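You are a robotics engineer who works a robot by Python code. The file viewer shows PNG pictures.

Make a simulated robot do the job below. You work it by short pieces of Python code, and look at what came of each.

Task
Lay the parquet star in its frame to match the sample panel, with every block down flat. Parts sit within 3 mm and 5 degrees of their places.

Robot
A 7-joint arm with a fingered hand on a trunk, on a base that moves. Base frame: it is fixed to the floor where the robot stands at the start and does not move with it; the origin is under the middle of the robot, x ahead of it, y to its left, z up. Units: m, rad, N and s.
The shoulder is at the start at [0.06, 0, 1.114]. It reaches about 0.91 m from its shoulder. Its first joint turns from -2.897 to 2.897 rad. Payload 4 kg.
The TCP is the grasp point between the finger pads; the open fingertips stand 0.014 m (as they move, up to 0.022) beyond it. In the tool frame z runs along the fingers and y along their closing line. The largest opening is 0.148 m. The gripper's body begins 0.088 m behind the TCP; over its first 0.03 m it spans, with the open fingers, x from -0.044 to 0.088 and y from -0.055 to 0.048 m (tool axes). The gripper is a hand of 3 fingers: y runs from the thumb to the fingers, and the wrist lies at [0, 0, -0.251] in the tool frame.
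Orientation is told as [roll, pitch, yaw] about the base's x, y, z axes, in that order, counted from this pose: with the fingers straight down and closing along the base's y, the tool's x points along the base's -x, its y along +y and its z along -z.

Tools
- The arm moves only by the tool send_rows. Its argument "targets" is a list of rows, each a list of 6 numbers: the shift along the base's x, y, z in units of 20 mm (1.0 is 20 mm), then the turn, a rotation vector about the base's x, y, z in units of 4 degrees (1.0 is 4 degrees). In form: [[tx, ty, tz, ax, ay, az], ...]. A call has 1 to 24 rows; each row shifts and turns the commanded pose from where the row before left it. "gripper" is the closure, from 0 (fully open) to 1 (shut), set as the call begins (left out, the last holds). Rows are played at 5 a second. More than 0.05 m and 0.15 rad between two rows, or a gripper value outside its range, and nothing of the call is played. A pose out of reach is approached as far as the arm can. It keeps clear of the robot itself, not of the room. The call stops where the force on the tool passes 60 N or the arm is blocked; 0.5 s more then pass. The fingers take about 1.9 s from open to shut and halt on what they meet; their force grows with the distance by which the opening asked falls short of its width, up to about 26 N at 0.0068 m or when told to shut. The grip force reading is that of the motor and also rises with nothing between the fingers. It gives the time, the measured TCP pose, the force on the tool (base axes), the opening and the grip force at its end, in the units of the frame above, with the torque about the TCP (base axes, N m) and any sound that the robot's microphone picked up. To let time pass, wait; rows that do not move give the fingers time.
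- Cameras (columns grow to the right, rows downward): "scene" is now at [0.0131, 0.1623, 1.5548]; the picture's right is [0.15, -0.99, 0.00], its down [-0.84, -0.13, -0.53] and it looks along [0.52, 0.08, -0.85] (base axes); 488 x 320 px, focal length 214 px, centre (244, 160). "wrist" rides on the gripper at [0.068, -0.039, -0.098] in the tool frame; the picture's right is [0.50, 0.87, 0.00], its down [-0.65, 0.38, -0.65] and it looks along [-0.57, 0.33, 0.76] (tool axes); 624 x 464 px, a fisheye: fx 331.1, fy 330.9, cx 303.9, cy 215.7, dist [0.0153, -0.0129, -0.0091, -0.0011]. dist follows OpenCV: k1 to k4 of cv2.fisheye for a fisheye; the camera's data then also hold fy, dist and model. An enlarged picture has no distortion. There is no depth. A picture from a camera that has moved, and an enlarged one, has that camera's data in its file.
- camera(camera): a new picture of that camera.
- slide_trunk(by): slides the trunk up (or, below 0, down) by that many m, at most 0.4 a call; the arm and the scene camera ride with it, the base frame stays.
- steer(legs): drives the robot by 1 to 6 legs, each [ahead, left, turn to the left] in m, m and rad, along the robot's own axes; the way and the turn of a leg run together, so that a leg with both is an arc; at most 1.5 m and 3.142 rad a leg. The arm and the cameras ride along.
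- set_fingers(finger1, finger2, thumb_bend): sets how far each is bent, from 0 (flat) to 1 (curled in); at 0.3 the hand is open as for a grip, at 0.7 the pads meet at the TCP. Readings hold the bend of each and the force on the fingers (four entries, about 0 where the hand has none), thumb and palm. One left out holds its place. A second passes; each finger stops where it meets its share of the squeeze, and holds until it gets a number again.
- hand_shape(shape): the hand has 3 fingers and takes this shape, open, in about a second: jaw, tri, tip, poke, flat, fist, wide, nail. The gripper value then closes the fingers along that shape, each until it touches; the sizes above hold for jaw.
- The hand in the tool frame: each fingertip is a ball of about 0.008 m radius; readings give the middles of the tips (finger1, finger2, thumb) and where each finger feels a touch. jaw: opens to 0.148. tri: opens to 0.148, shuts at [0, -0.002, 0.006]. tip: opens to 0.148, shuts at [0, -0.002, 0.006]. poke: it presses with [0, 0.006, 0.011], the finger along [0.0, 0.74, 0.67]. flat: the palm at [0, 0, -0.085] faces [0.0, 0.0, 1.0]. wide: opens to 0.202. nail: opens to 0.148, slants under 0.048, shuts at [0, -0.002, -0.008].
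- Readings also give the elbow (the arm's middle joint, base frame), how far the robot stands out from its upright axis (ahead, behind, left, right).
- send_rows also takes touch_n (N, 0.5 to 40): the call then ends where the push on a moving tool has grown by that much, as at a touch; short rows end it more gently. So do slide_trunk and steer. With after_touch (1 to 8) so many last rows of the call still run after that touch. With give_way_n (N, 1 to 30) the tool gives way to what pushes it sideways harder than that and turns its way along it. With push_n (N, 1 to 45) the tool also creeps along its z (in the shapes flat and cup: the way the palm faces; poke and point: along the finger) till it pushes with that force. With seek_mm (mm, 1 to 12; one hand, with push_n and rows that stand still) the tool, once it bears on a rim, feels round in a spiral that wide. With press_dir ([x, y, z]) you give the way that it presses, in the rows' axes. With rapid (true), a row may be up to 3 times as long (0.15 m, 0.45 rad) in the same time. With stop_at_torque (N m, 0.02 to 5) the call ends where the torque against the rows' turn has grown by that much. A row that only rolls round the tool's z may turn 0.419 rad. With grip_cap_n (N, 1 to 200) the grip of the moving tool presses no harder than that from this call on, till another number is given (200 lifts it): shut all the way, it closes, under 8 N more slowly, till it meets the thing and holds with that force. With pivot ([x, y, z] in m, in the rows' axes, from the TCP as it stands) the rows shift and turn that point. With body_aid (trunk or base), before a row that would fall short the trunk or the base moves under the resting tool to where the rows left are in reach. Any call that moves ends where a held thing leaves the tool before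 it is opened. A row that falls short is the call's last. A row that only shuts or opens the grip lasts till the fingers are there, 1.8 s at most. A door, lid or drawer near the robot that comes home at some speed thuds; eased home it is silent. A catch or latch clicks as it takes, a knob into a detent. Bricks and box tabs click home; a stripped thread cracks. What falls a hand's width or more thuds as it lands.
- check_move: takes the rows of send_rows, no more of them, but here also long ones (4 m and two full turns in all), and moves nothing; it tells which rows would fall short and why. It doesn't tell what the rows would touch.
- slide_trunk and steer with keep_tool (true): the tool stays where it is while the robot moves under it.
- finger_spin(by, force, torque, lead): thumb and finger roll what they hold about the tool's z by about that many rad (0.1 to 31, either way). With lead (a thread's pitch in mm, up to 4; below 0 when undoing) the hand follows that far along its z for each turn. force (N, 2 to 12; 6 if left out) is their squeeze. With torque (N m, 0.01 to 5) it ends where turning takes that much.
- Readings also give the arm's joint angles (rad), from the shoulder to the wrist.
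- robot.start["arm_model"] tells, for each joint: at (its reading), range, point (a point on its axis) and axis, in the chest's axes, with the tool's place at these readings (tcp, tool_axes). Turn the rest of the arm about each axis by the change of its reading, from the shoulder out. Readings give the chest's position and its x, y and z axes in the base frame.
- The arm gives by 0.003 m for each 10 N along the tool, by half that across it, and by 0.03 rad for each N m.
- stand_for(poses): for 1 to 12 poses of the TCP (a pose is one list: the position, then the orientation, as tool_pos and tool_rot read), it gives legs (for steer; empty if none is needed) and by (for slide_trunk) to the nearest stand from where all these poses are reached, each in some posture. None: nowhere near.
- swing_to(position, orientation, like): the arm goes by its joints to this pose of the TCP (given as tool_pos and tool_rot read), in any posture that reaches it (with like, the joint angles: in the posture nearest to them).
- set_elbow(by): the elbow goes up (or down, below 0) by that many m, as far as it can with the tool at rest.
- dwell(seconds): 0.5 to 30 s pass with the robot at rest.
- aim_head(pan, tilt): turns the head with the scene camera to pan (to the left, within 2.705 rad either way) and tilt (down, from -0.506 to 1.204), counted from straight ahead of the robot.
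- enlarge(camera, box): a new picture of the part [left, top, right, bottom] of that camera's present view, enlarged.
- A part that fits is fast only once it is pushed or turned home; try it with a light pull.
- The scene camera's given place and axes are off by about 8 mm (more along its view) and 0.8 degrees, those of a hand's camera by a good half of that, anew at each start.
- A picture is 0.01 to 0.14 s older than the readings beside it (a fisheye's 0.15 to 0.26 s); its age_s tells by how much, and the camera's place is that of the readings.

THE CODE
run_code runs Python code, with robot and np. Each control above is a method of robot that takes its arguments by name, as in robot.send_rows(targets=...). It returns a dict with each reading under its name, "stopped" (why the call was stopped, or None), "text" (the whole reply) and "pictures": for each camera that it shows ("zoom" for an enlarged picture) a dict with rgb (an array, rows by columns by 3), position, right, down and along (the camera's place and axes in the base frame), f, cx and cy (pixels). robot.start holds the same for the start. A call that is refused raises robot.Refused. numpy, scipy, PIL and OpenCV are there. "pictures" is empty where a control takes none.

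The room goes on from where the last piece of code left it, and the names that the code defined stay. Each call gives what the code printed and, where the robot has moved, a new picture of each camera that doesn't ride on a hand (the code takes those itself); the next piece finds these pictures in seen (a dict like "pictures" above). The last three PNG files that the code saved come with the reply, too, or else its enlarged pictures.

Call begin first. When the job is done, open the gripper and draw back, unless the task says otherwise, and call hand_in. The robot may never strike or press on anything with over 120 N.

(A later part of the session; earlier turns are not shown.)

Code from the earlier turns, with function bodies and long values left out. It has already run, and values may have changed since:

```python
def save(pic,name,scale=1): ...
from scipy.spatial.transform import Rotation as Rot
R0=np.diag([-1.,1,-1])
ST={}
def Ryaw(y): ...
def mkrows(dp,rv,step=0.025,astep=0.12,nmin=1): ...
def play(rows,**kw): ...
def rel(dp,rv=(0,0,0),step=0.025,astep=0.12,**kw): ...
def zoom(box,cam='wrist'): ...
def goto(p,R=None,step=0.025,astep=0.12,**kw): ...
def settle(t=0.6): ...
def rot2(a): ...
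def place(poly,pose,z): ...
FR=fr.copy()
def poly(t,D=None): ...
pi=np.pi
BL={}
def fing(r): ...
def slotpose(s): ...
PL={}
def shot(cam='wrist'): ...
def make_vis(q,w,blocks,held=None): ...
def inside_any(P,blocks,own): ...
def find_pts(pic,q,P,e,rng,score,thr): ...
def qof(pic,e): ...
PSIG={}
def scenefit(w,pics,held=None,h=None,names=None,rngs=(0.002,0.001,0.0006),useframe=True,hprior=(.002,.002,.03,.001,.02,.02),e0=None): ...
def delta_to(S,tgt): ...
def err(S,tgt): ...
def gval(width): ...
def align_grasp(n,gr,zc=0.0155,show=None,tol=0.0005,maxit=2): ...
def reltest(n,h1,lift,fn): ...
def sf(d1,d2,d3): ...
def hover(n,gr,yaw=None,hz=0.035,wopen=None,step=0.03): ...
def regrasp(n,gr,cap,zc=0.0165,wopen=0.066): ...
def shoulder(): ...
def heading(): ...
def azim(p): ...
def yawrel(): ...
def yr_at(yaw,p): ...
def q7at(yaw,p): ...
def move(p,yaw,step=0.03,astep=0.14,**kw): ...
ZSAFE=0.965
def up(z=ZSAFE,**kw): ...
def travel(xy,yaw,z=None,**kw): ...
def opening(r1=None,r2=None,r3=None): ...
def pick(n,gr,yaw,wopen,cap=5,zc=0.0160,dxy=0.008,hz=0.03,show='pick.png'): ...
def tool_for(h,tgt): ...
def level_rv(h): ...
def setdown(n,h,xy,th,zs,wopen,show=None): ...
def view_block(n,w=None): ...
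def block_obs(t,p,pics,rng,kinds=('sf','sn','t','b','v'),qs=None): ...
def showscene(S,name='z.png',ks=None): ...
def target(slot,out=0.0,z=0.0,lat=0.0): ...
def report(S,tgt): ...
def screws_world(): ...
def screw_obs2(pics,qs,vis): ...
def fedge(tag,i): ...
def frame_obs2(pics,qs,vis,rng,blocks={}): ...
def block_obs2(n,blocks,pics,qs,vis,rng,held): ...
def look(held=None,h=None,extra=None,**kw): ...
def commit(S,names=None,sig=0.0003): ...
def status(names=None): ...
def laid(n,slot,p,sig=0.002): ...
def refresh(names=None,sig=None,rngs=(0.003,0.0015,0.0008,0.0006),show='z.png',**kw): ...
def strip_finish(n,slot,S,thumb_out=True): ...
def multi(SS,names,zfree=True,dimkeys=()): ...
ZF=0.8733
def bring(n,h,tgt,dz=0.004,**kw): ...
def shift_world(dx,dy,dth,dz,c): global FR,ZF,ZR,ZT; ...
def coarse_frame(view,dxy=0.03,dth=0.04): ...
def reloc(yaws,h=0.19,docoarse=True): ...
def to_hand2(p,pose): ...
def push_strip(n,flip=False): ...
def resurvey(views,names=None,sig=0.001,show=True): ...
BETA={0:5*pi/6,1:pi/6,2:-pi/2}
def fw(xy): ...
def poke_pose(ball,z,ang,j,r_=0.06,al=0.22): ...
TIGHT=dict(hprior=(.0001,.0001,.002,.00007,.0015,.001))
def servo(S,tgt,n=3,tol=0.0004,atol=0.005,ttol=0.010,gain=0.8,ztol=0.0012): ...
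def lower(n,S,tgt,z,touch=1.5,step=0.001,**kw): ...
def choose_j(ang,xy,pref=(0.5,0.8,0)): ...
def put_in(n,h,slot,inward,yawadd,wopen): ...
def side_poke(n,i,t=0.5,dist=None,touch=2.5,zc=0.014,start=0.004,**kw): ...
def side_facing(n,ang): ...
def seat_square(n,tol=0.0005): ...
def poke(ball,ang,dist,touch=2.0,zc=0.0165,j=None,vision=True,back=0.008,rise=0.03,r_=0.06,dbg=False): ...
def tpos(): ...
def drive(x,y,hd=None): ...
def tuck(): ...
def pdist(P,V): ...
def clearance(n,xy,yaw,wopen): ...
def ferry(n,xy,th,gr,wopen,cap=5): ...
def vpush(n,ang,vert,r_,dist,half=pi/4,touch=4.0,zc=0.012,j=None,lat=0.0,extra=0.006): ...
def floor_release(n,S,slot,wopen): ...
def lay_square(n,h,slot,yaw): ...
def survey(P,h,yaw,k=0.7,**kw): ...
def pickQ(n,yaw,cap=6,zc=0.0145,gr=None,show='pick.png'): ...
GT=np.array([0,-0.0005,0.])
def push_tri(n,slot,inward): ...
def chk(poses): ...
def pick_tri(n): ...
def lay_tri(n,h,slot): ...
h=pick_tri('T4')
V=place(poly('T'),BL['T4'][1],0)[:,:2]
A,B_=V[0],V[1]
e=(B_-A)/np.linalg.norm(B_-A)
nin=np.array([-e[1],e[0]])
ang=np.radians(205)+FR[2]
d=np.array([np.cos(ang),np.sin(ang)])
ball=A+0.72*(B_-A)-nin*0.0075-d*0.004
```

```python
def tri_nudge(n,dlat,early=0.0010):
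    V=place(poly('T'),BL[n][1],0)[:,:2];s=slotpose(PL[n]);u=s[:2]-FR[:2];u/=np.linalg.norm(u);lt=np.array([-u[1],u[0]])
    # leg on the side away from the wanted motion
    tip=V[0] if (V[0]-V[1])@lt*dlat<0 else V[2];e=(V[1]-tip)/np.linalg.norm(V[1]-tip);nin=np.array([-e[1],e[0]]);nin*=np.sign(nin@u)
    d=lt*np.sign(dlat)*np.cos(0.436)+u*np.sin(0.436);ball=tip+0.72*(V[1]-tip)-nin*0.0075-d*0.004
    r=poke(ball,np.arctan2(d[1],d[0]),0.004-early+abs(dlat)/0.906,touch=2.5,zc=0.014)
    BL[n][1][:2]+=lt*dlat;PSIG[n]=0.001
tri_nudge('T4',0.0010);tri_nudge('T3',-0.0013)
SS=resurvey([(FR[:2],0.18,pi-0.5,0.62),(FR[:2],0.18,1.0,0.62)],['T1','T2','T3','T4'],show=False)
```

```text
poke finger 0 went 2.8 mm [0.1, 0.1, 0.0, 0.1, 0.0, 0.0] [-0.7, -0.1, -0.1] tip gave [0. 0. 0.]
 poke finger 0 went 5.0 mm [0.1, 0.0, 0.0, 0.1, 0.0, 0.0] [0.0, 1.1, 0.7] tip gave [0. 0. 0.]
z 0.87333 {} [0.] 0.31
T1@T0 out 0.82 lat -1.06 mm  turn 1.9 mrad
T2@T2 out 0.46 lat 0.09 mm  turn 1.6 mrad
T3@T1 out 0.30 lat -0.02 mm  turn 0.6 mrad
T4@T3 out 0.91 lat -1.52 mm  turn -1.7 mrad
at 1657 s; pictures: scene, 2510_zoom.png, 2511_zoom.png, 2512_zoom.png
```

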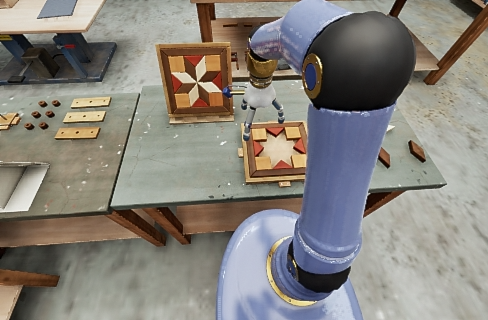

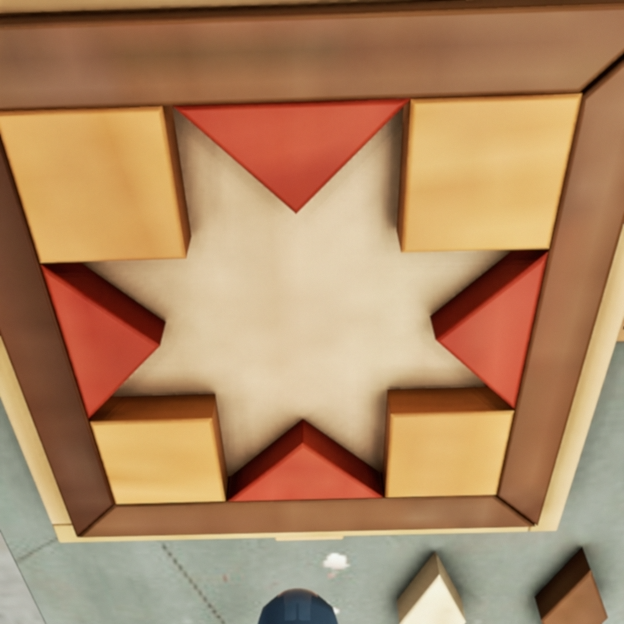

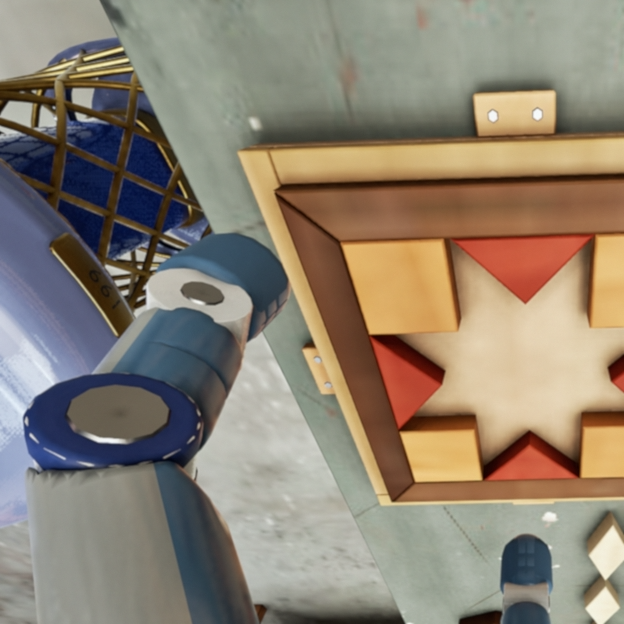

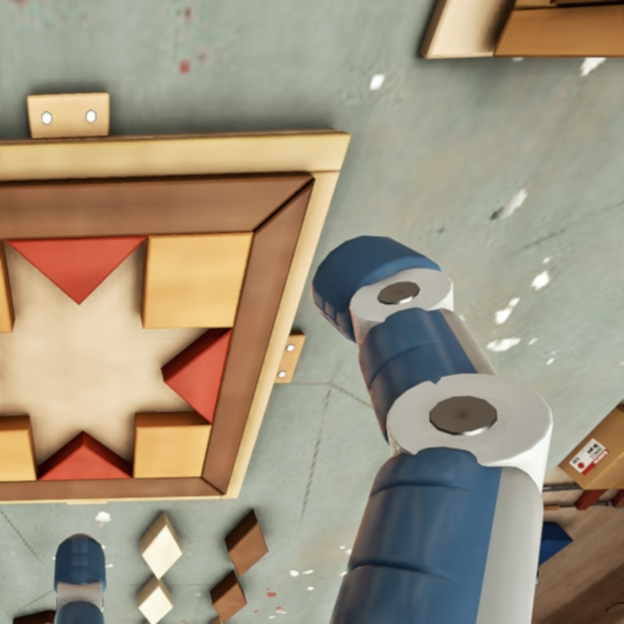

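```python
tri_nudge('T4',0.0011,early=0.0004)
SS=resurvey([(FR[:2],0.18,pi-0.5,0.62),(FR[:2],0.18,1.0,0.62)],['T1','T2','T3','T4'],show=False)
w=SS[0]['pics'][0];save(w,'z.png')
```

```text
poke finger 1 went 4.2 mm [0.1, 0.2, 0.0, 0.1, 0.0, 0.0] [0.2, 0.2, -0.1] tip gave [0. 0. 0.]
z 0.87333 {} [0.] 0.32
T1@T0 out 0.84 lat -1.01 mm  turn 1.5 mrad
T2@T2 out 0.45 lat 0.09 mm  turn 2.0 mrad
T3@T1 out 0.27 lat -0.01 mm  turn 0.9 mrad
T4@T3 out 0.89 lat -1.33 mm  turn -1.0 mrad
at 1674 s; pictures: scene, z.png
```

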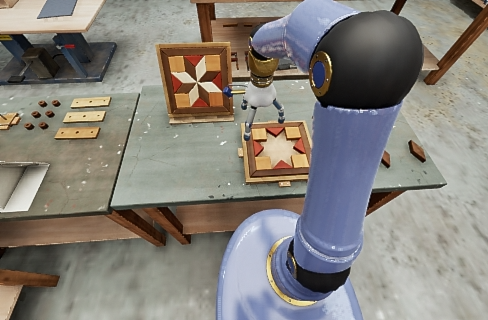

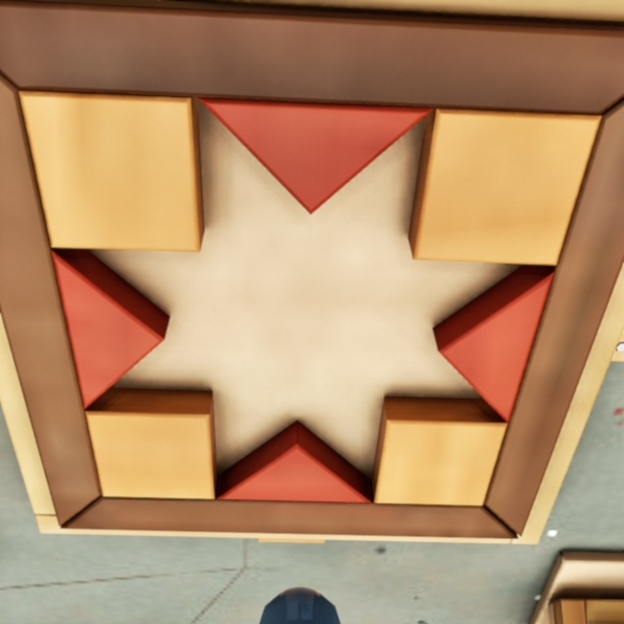

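```python
z=zoom([150,35,245,130],'scene');save(z,'z.png',1.5)
up(1.0);move([0.85,0.05,1.0],2.2,gripper=gval(0.064))
drive(1.285,0.29,pi);print(ST['tool_pos'],ST['joint angles'])
for n in ('D1','D2','D3','D4','W1','W2','W3','W4'):
    p=BL[n][1];print(n,round(np.linalg.norm(p[:2]-[1.225,0.29]),3),[(round(y,2),round(q7at(y,p),2),round(clearance(n,p[:2]-rot2(y)@[0,-0.002],y,0.064)[0]*1e3,1)) for y in (p[2],p[2]+pi)])
```

```text
base [1.2846, 0.2871, 3.139] None [0.508, 0.335, 0.328, 0.302]
[0.8479, 0.2773, 0.9988] [0.113, 0.218, 0.159, 2.068, -0.045, 0.857, -0.555]
D1 0.412 [(np.float64(3.14), np.float64(-2.12), np.float64(72.7)), (np.float64(6.28), np.float64(1.02), np.float64(74.4))]
D2 0.51 [(np.float64(0.06), np.float64(0.73), np.float64(73.0)), (np.float64(3.2), np.float64(-2.42), np.float64(72.8))]
D3 0.601 [(np.float64(-1.57), np.float64(2.87), np.float64(25.6)), (np.float64(1.57), np.float64(-0.27), np.float64(15.5))]
D4 0.584 [(np.float64(-1.57), np.float64(3.05), np.float64(23.8)), (np.float64(1.57), np.float64(-0.09), np.float64(17.1))]
W1 0.493 [(np.float64(-1.58), np.float64(3.06), np.float64(17.1)), (np.float64(1.56), np.float64(-0.08), np.float64(25.1))]
W2 0.517 [(np.float64(-1.58), np.float64(2.83), np.float64(15.5)), (np.float64(1.56), np.float64(-0.31), np.float64(26.3))]
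W3 0.56 [(np.float64(-1.55), np.float64(2.6), np.float64(19.5)), (np.float64(1.59), np.float64(-0.54), np.float64(23.2))]
W4 0.643 [(np.float64(-1.56), np.float64(2.68), np.float64(25.6)), (np.float64(1.58), np.float64(-0.46), np.float64(19.5))]
at 1679 s; pictures: scene, z.png
```

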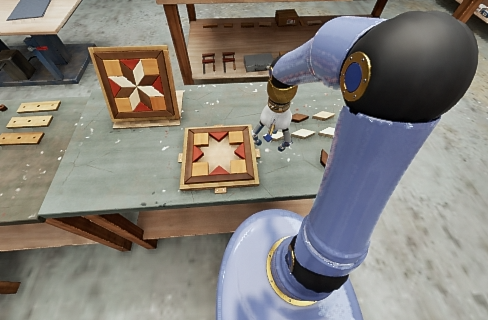

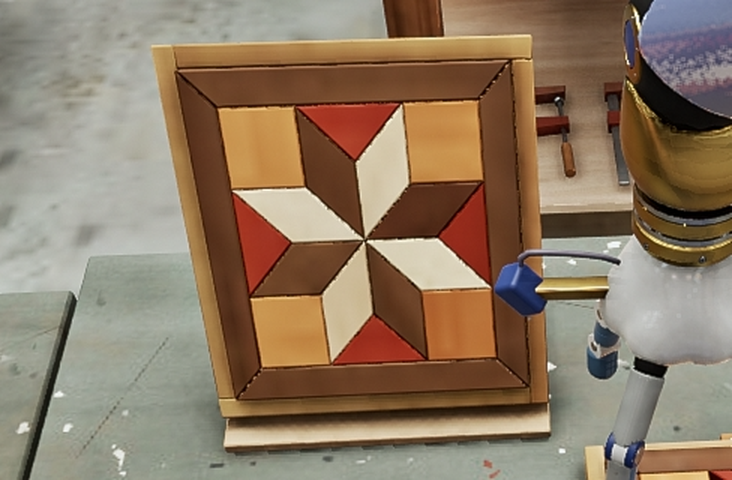

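```python
def get_rh(n,yaw,gx=0.0,zc=0.0165):
    p=BL[n][1];up(0.975);move([p[0],p[1],0.975],yaw,gripper=gval(0.064))
    h=pick(n,[gx,-0.002,0],yaw,0.064,cap=5,zc=zc);fing(ST);assert ST['grip_force']>3
    h[2]=(h[2]+pi/2)%pi-pi/2;up();return h
def over_rh(n,h,slot,yaw,out=0.0,lat=0.0):
    tgt=target(slot,out,0.0235,lat);tgt[2]+=np.round((yaw-tgt[2])/pi)*pi
    S=bring(n,h,tgt,dz=0.002);S=servo(S,tgt,n=3,tol=0.0006,atol=0.008,ttol=0.012,ztol=0.002);showscene(S)
    print([(o[1],o[2],len(o[3])) for o in S['OB'][n]]);return S,tgt
h=get_rh('D1',0.0)
S,tgt=over_rh('D1',h,'R0',0.37,out=-0.0005)
```

```text
D1 seen [0.8696 0.4998 3.1356 0.8619] (96, 0.26, 0.99)
 pre [x -0.34 y -2.30 z -22.17 mm | th 2.1 rx -0.8 ry -4.1 mrad] (102, 0.37, 0.94)
 held [x -1.03 y -2.83 z -22.03 mm | th -5.2 rx 19.3 ry -13.7 mrad] (82, 0.33, 1.0) [3.6, 3.6, 0.0, 0.0, 6.3, 0.0] 0.0425
{'tool_pos': [0.8704, 0.5032, 0.8959], 'tool_rot': [0.002, 0.004, -0.005], 'force': [-0.4, 1.0, -0.3], 'gripper_width': 0.0425, 'grip_force': 4.9, 'bend': [0.58, 0.59, 0.58], 'finger forces': [3.6, 3.6, 0.0, 0.0, 6.3, 0.0], 'fingertips': [[0.0265, 0.0136, 0.0061], [-0.0242, 0.0134, 0.0059], [-0.0004, -0.0302, 0.0064]], 'touch': [[0.0233, 0.0085, 0.0064], [-0.0216, 0.0079, 0.0062], [0.001, -0.0239, 0.0064]]}
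dx -0.77 dy -1.30 dz 1.66 | th -14.0 rx 18.5 ry 3.4 [x -1.61 y -3.09 z -22.08 mm | th -17.8 rx 16.8 ry -5.6 mrad] (347, 0.19) (73, 0.47) sd [0.19 0.21 0.14]
dx -0.39 dy 0.16 dz 2.39 | th -5.2 rx -0.0 ry -3.6 [x -1.62 y -3.10 z -22.09 mm | th -17.9 rx 16.8 ry -5.5 mrad] (305, 0.18) (71, 0.48) sd [0.2  0.22 0.15]
dx -0.54 dy -0.17 dz 0.06 | th -4.6 rx -0.3 ry -2.3 [x -1.64 y -3.04 z -22.12 mm | th -17.3 rx 16.6 ry -5.5 mrad] (319, 0.19) (73, 0.54) sd [0.2  0.23 0.15]
[('sf', 0, 8), ('sf', 1, 9), ('sn', 2, 17), ('b', 2, 18), ('v', 2, 6), ('sf', 3, 15)]
at 1701 s; pictures: scene, pick.png, z.png
```

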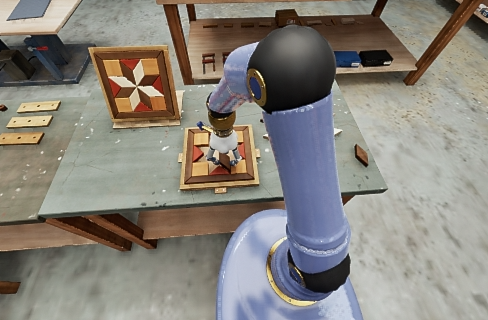

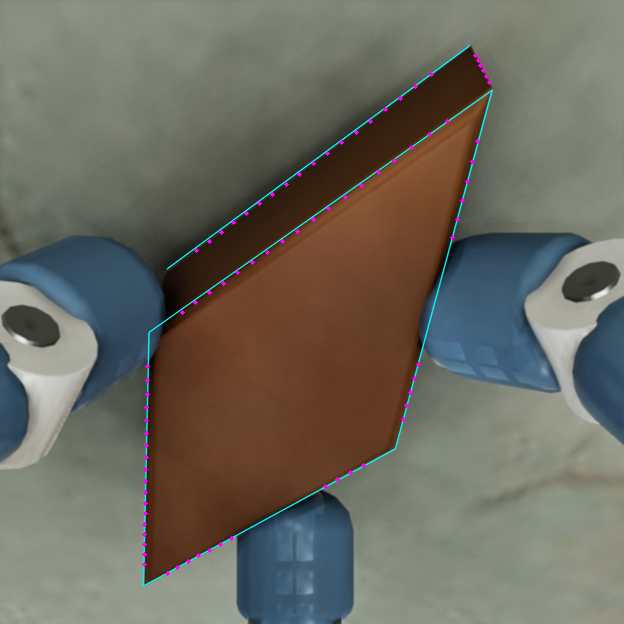

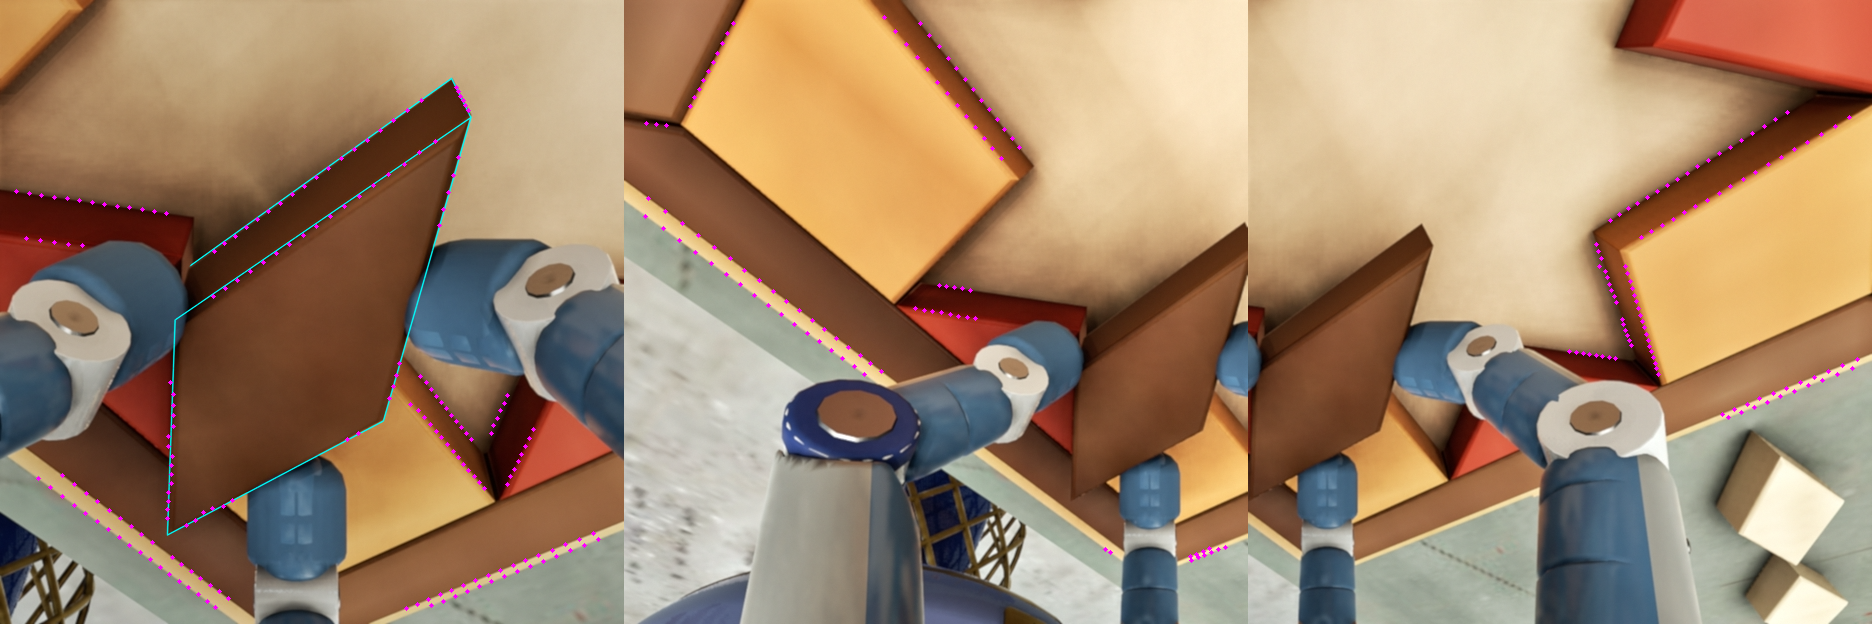

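```python
r=play(mkrows([0,0,-0.008],[0,0,0],0.002)+mkrows([0,0,-0.007],[0,0,0],0.0007),touch_n=1.2);fing(r)
S=look('D1',S['h'],hprior=(.0005,.0005,.01,.0003,.005,.005));t0=tgt.copy();t0[3]=ZF;report(S,t0);fing(ST);showscene(S)
```

```text
STOP stopped in row 12: the force on the tool changed by as much as was asked; the commanded pose now lies on the row's line, as far along as the tool got
{'tool_pos': [0.8546, 0.1204, 0.9066], 'tool_rot': [-0.017, -0.001, 0.385], 'force': [-0.3, -0.5, 0.6], 'gripper_width': 0.042, 'grip_force': 5.5, 'bend': [0.58, 0.6, 0.58], 'finger forces': [3.9, 4.1, 0.0, 0.0, 5.9, 0.0], 'fingertips': [[0.0265, 0.0136, 0.0061], [-0.0241, 0.0128, 0.0063], [-0.0004, -0.0302, 0.0064]], 'touch': [[0.0242, 0.0091, 0.0052], [-0.0206, 0.0096, 0.0087], [0.0017, -0.0254, 0.0057]]}
dx -0.09 dy -0.44 dz 12.00 | th -4.6 rx 3.1 ry -3.2 [x -1.64 y -3.02 z -22.13 mm | th -17.1 rx 18.6 ry -6.4 mrad] (314, 0.21) (70, 0.4) sd [0.2  0.21 0.14]
{'tool_pos': [0.8546, 0.1204, 0.9066], 'tool_rot': [-0.017, -0.001, 0.385], 'force': [-0.2, 0.6, 0.6], 'gripper_width': 0.0421, 'grip_force': 4.9, 'bend': [0.58, 0.6, 0.58], 'finger forces': [3.9, 4.0, 0.0, 0.0, 6.0, 0.0], 'fingertips': [[0.0265, 0.0136, 0.0061], [-0.0241, 0.0128, 0.0063], [-0.0004, -0.0302, 0.0064]], 'touch': [[0.0241, 0.0089, 0.0056], [-0.0219, 0.0105, 0.0081], [0.002, -0.0249, 0.0059]]}
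at 1704 s; pictures: scene, z.png
```

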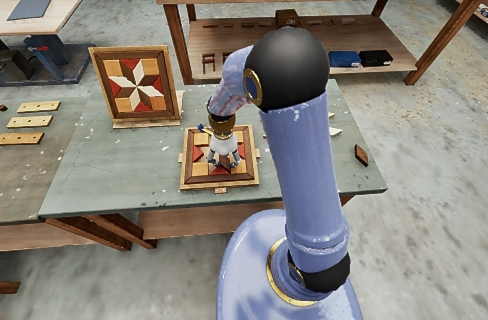

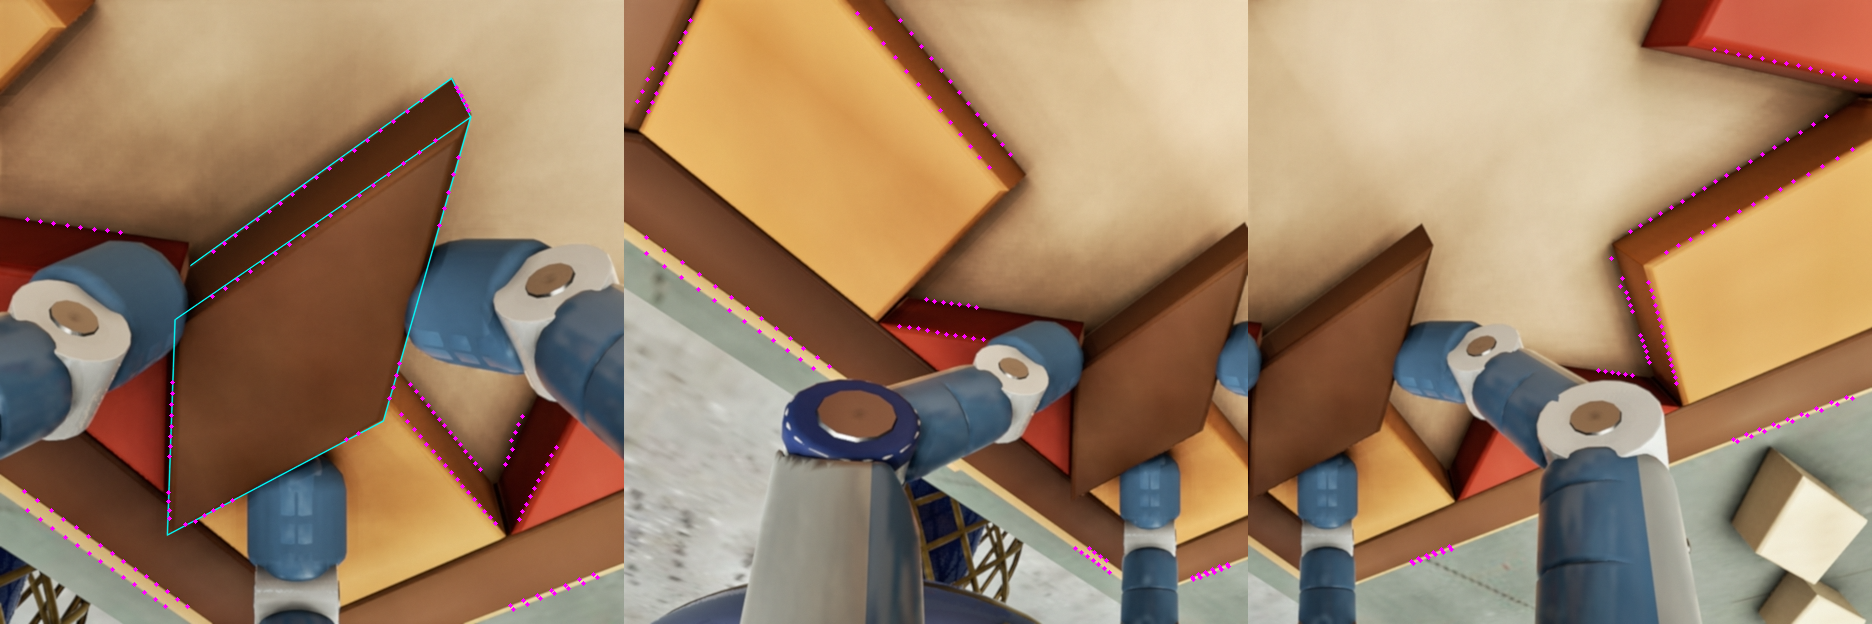

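```python
p_before=S['p'].copy()
r0=-ST['fingertips'][2][1]
for dr in (0.0,0.0006,0.0012,0.0018,0.0026,0.004):
    r=opening(None,None,r0+dr);print(dr,r['finger forces'],r['fingertips'],r['tool_pos'],r['stopped'],r.get('sound'))
    if dr>0 and max(r['finger forces'][0],r['finger forces'][4])<0.25: break
settle(0.5);save(zoom([180,50,430,300]),'y.png')
```

```text
0.0 [1.8, 1.4, 0.0, 0.1, 2.7, 0.0] [[0.0254, 0.0133, 0.0055], [-0.0235, 0.0126, 0.0051], [0.0008, -0.0331, 0.0074]] [0.8546, 0.1202, 0.9064] None None
0.0006 [2.0, 1.5, 0.1, 0.0, 3.3, 0.1] [[0.0249, 0.0139, 0.0057], [-0.0231, 0.013, 0.0049], [0.0007, -0.0315, 0.006]] [0.8546, 0.1203, 0.9064] None None
0.0012 [2.1, 1.3, 0.0, 0.1, 3.1, 0.1] [[0.0249, 0.0139, 0.0057], [-0.0231, 0.013, 0.0049], [0.0002, -0.0333, 0.0055]] [0.8546, 0.1203, 0.9064] None None
0.0018 [1.2, 0.6, 0.0, 0.0, 1.6, 0.1] [[0.026, 0.0113, 0.0053], [-0.023, 0.0122, 0.0041], [-0.0002, -0.0339, 0.0072]] [0.8546, 0.1203, 0.9065] None None
0.0026 [0.7, 0.2, 0.0, 0.0, 0.1, 0.0] [[0.0247, 0.0125, 0.0049], [-0.023, 0.0122, 0.0041], [-0.0001, -0.0325, 0.0061]] [0.8544, 0.1204, 0.9065] None None
0.004 [0.8, 0.3, 0.0, 0.0, 0.1, 0.0] [[0.0247, 0.0125, 0.0049], [-0.023, 0.0122, 0.0041], [-0.0009, -0.0357, 0.0058]] [0.8544, 0.1205, 0.9065] None None
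at 1711 s; pictures: scene, y.png
```

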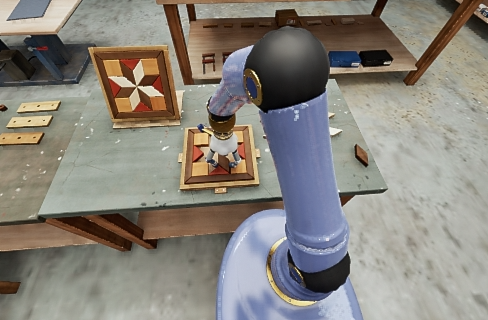

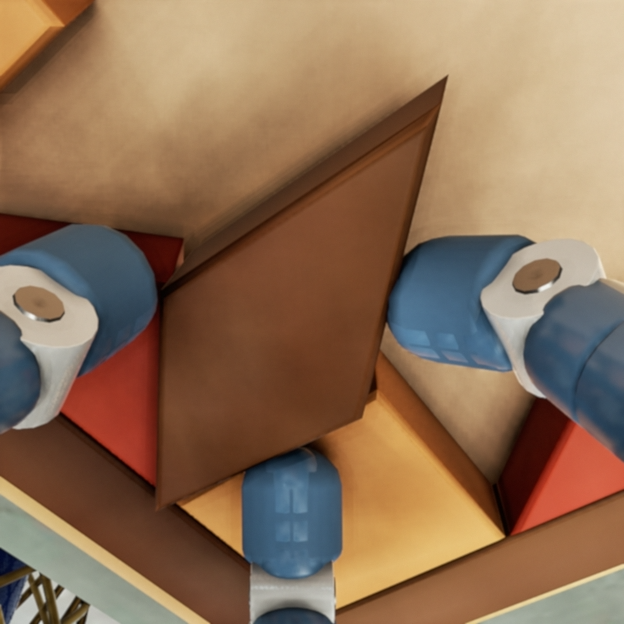

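```python
T=np.array(ST['fingertips']);r1,r2=np.hypot(*T[0,:2]),np.hypot(*T[1,:2]);print(r1,r2)
for dr in (0.001,0.002,0.0035):
    r=opening(r1+dr,r2+dr,None);print(dr,r['finger forces'],r['fingertips'],r['tool_pos'],r['stopped'],r.get('sound'))
settle(0.5);save(zoom([180,50,430,300]),'y.png')
laid('D1','R0',p_before,0.003);rel([0,0,0.03],step=0.006)
S=survey(slotpose('R0')[:2],0.13,0.37,0.6);commit(S,['D1']);status(['D1','T1','Q1']);showscene(S);print(((BL['D1'][1]-p_before)[:3]*1e3).round(2))
```

```text
0.02768284667443 0.02603536056980967
0.001 [0.0, 1.2, 0.1, 0.0, 0.0, 0.0] [[0.0273, 0.0133, 0.0051], [-0.0252, 0.0151, 0.0058], [-0.0009, -0.0357, 0.0058]] [0.8534, 0.1198, 0.9071] None None
0.002 [0.1, 0.4, 0.0, 0.0, 0.0, 0.0] [[0.0259, 0.0152, 0.006], [-0.0263, 0.0137, 0.0056], [-0.0009, -0.0357, 0.0058]] [0.8535, 0.1198, 0.9069] None None
0.0035 [0.0, 0.5, 0.1, 0.0, 0.1, 0.1] [[0.0281, 0.0161, 0.0059], [-0.0273, 0.014, 0.0063], [-0.0009, -0.0357, 0.0058]] [0.8536, 0.1199, 0.907] None None
D1@R0 out -3.47 lat -2.16 mm  turn 82.6 mrad
T1@T0 out 0.84 lat -1.01 mm  turn 1.5 mrad
Q1@Q0 out 0.61 lat -0.09 mm  turn 3.2 mrad
[-1.89 -2.66 87.13]
at 1720 s; pictures: scene, y.png, z.png
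```

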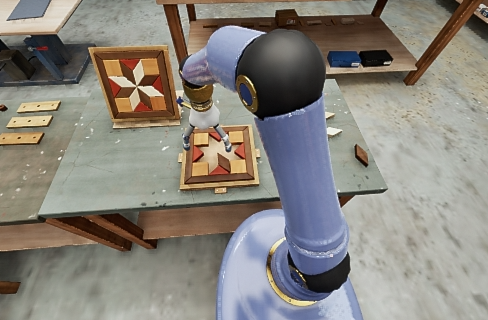

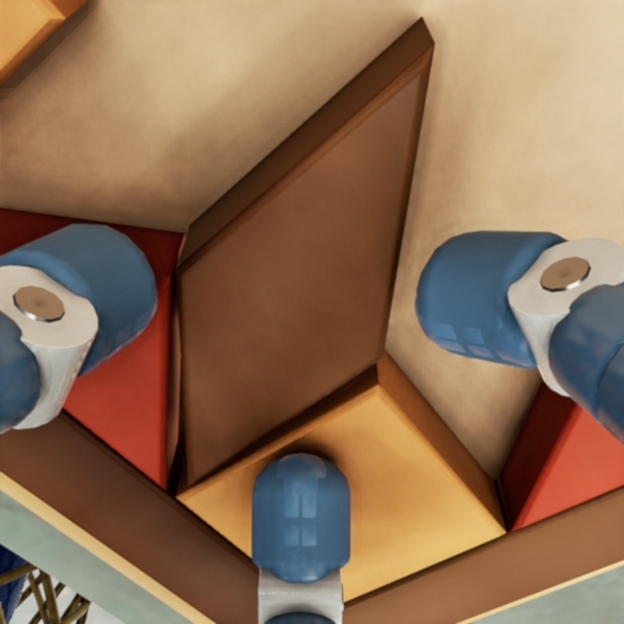

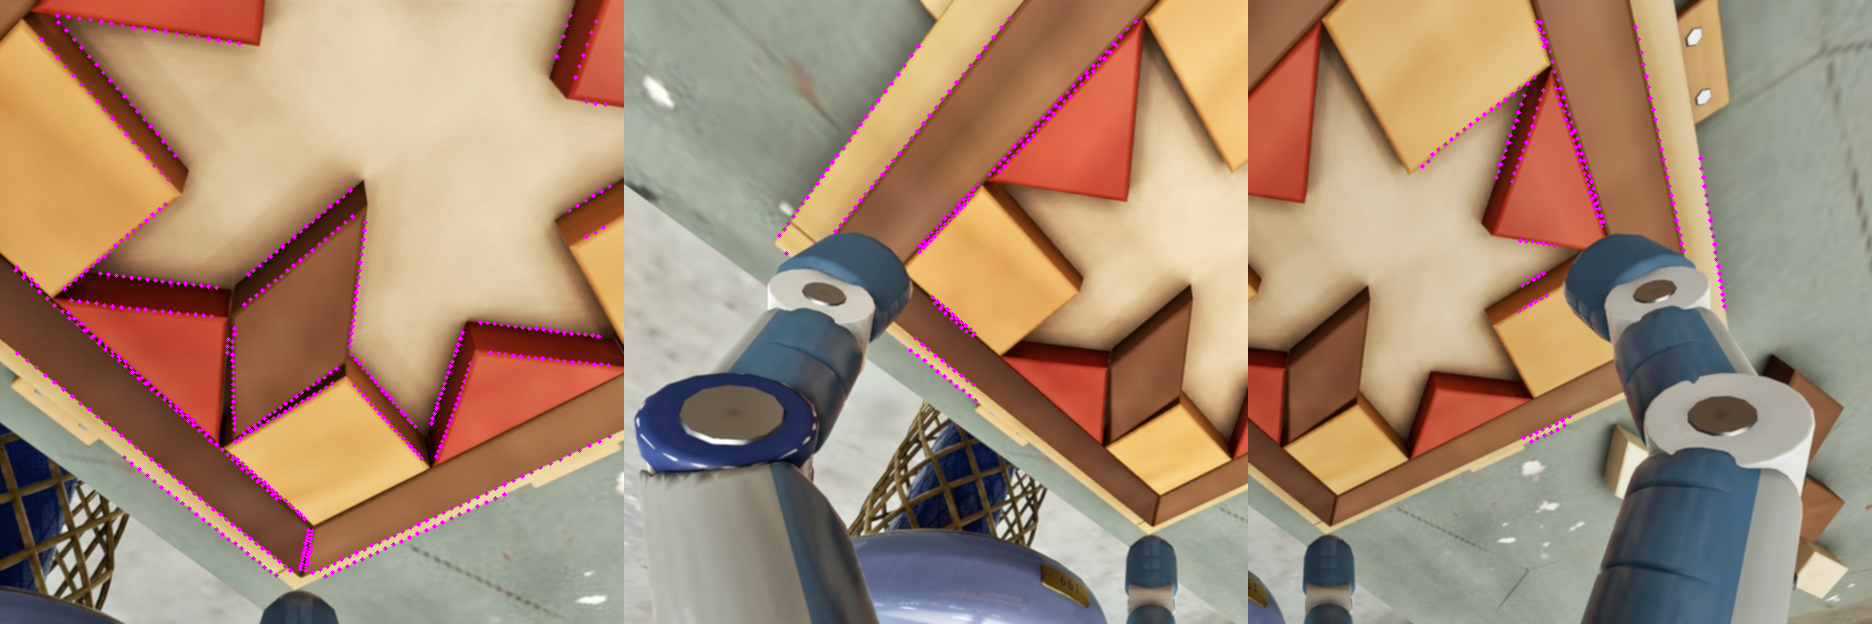

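```python
def offs(n,p=None):
    s=slotpose(PL[n]);p=BL[n][1] if p is None else p;u=s[:2]-FR[:2];u/=np.linalg.norm(u);d=p[:2]-s[:2]
    return d@u,d@[-u[1],u[0]],(p[2]-s[2]+pi/2)%pi-pi/2
def wedge_in(n,r_=0.023,ro=0.031,al=0.25,zc=0.013,behind=0.003,j=None):
    s=slotpose(PL[n]);u=s[:2]-FR[:2];u/=np.linalg.norm(u);ang=np.arctan2(u[1],u[0]);d=np.r_[u,0];lt=np.array([-u[1],u[0]])
    o,l,th=offs(n);j=choose_j(ang,s,(0.3,0,0.3)) if j is None else j;yaw=ang+pi-BETA[j]
    R=Rot.from_rotvec(-np.cross(d,[0,0,1.])*al).as_matrix()@Ryaw(yaw);mid=R0@np.array([-r_/2*np.cos(BETA[j]),-r_/2*np.sin(BETA[j]),-0.006])
    sc=0.001+(0.866*r_-0.0076)/0.414;lat0=(l-th*(0.0517-sc))*0.5
    M=FR[:2]+u*(sc+o-behind)+lt*lat0
    for sg in (1,-1):
        P=M+u*(ro-r_)/2+lt*sg*0.866*ro;c=min((pdist(P,place(poly(BL[k][0]),BL[k][1],0)[:,:2]),k) for k in PL);print(' room',round(c[0]*1e3,1),c[1]);assert c[0]>0.0095
    tp=np.r_[M,ZF+0.038]-R@mid
    up();move([tp[0],tp[1],ZSAFE],yaw);rr=[ro]*3;rr[j]=0.080;opening(*rr);goto([tp[0],tp[1],ZSAFE],R,astep=0.08);goto(tp,R,step=0.012)
    S=look(rngs=(0.002,0.001,0.0006));commit(S,[n]);tp_,R_=S['tool'];dp=np.r_[M,ZF+zc]-(tp_+R_@mid)
    r=play(mkrows([dp[0],dp[1],0],[0,0,0],0.004)+mkrows([0,0,dp[2]],[0,0,0],0.003),touch_n=2.5);assert not r['stopped']
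    rr=[r_]*3;rr[j]=None;opening(*rr)
    W=dict(n=n,j=j,u=u,lt=lt,mid=mid,sc=sc,ro=ro);wedge_look(W);return W
def wedge_look(W):
    n=W['n'];PSIG[n]=0.002;S=look(rngs=(0.003,0.0015,0.0008,0.0006));commit(S,[n]);tp_,R_=S['tool'];m=(tp_+R_@W['mid'])[:2]-FR[:2];o,l,th=offs(n)
    W.update(S=S,o=o,l=l,th=th,ms=m@W['u']-W['sc'],ml=m@W['lt'])
    print(' block out %.2f lat %.2f turn %.0f | wedge lat %.2f | hand s %.2f lat %.2f'%(o*1e3,l*1e3,th*1e3,(l-th*(0.0517-W['sc']))*1e3,W['ms']*1e3,W['ml']*1e3),ST['finger forces'],sum(len(x[3]) for x in S['OB'].get(n,[])))
def wedge_step(W,ds,dl=0.0):
    rel(np.r_[W['u']*ds+W['lt']*dl,0],step=0.001,touch_n=2.5);wedge_look(W)
def wedge_out(W):
    rr=[W['ro']-0.002]*3;rr[W['j']]=None
    rel(np.r_[-W['u']*0.003,0],step=0.001);opening(*rr);rel([0,0,0.03],step=0.005)
W=wedge_in('D1');showscene(W['S'])
```

```text
room 13.8 D1
 room 12.0 D1
 block out -3.25 lat -1.04 turn 63 | wedge lat -2.35 | hand s -6.70 lat -1.23 [0.1, 0.0, 0.0, 0.1, 0.2, 0.0] 25
at 1730 s; pictures: scene, z.png
```

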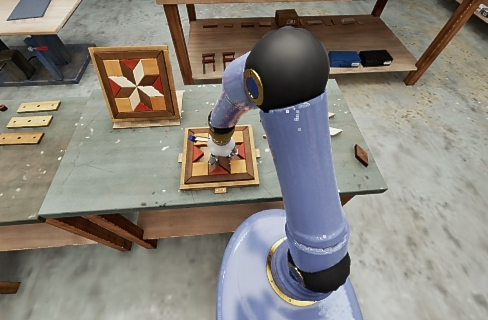

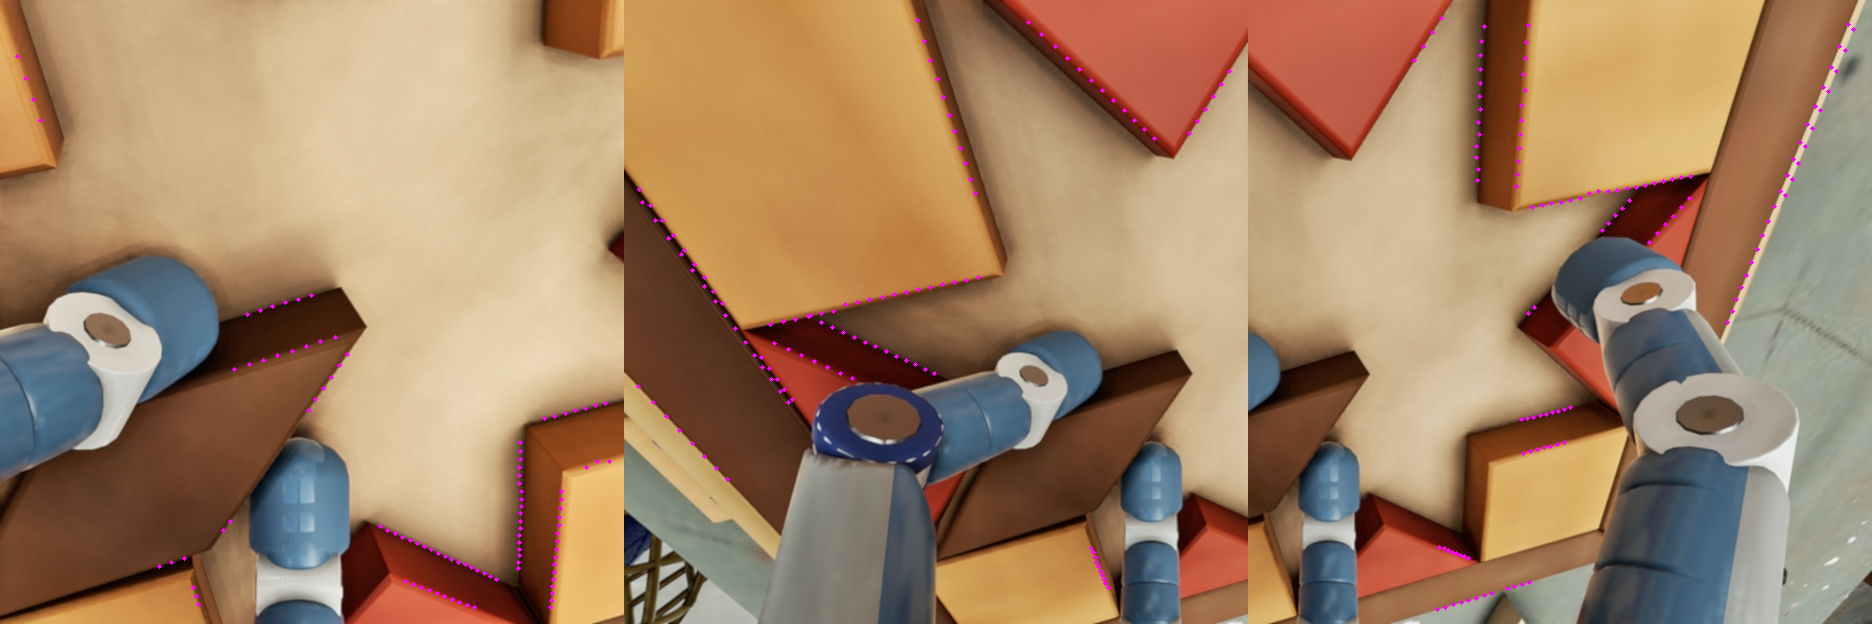

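```python
wedge_step(W,0.002,0.0012)
wedge_step(W,0.002,-W['ml']*0.7)
showscene(W['S'])
```

```text
block out -2.30 lat 0.18 turn 42 | wedge lat -0.70 | hand s -4.05 lat -0.27 [0.0, 0.1, 0.1, 0.1, 0.2, 0.0] 23
 block out -1.71 lat 1.00 turn 26 | wedge lat 0.46 | hand s -2.17 lat 0.22 [0.1, 0.1, 0.1, 0.1, 0.1, 0.0] 24
at 1733 s; pictures: scene, z.png
```

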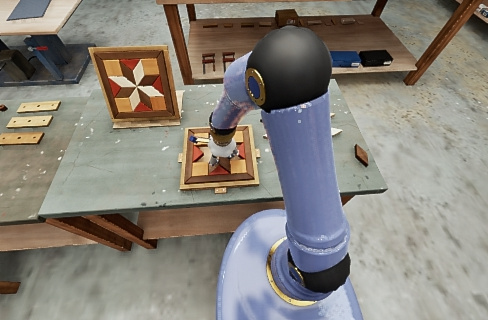

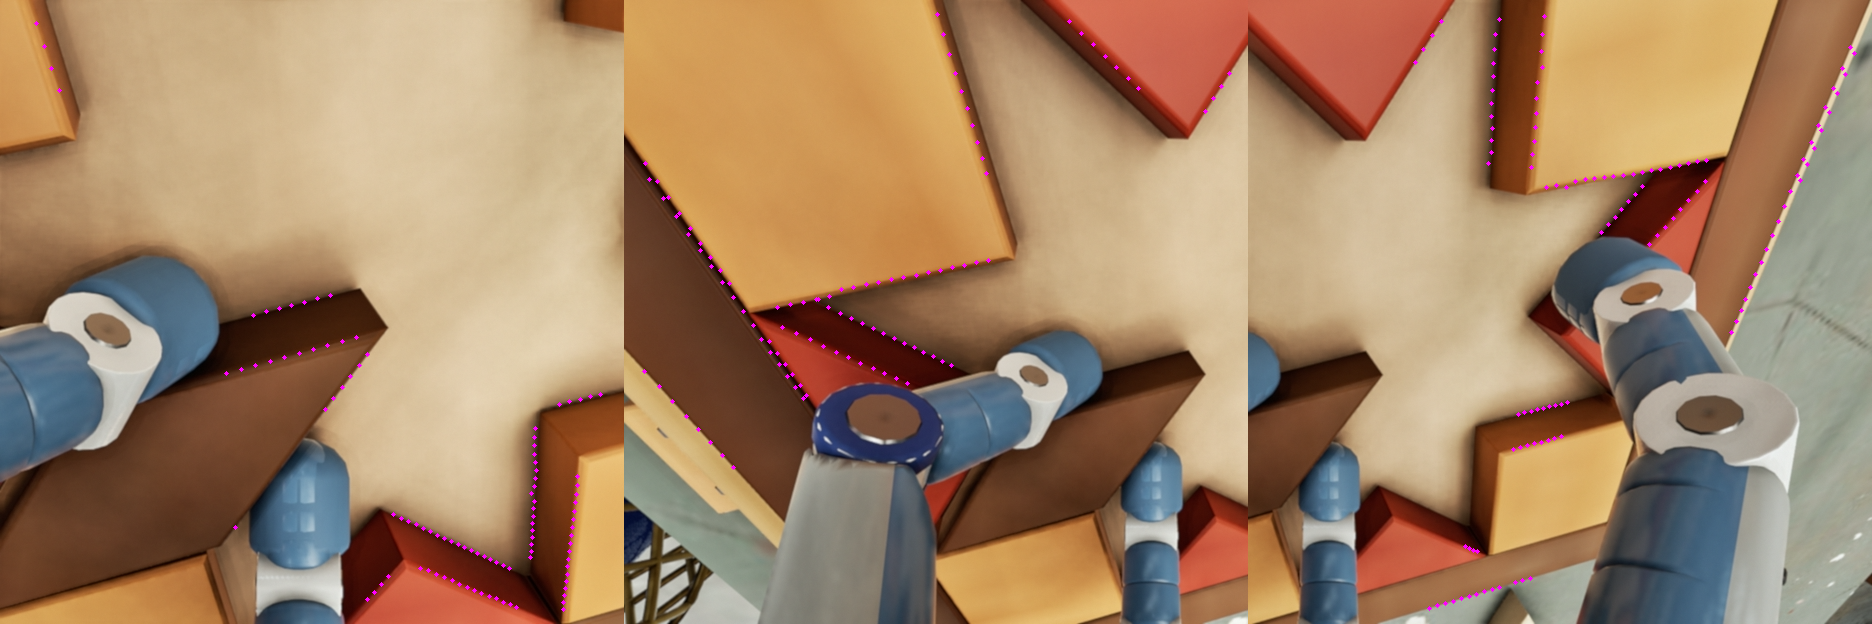

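```python
def wedge_to(W,goal=0.0007,lat=0.0,n=6):
    for i in range(n):
        if W['o']>goal-0.0004: break
        wl=W['l']-W['th']*(0.0517-W['sc']);gap=max(0,W['o']-W['ms']-0.0005)
        dl=(lat-wl)*0.6 if gap<0.001 else (lat-W['ml'])*0.7
        wedge_step(W,min(0.002,(goal-W['o'])*0.85+gap*0.7),np.clip(dl,-0.0012,0.0012))
wedge_to(W,0.0007,-0.0002);wedge_out(W)
S=survey(slotpose('R0')[:2],0.15,0.37,0.6);commit(S,['D1']);status(['D1']);showscene(S)
```

```text
block out -0.01 lat 0.90 turn 26 | wedge lat 0.36 | hand s -0.14 lat -0.11 [0.0, 0.1, 0.0, 0.0, 0.0, 0.0] 25
 block out 0.68 lat 0.56 turn 28 | wedge lat -0.03 | hand s 0.68 lat -0.57 [0.0, 0.1, 0.0, 0.0, 0.1, 0.1] 25
D1@R0 out 0.23 lat -0.06 mm  turn 16.7 mrad
at 1742 s; pictures: scene, z.png
```

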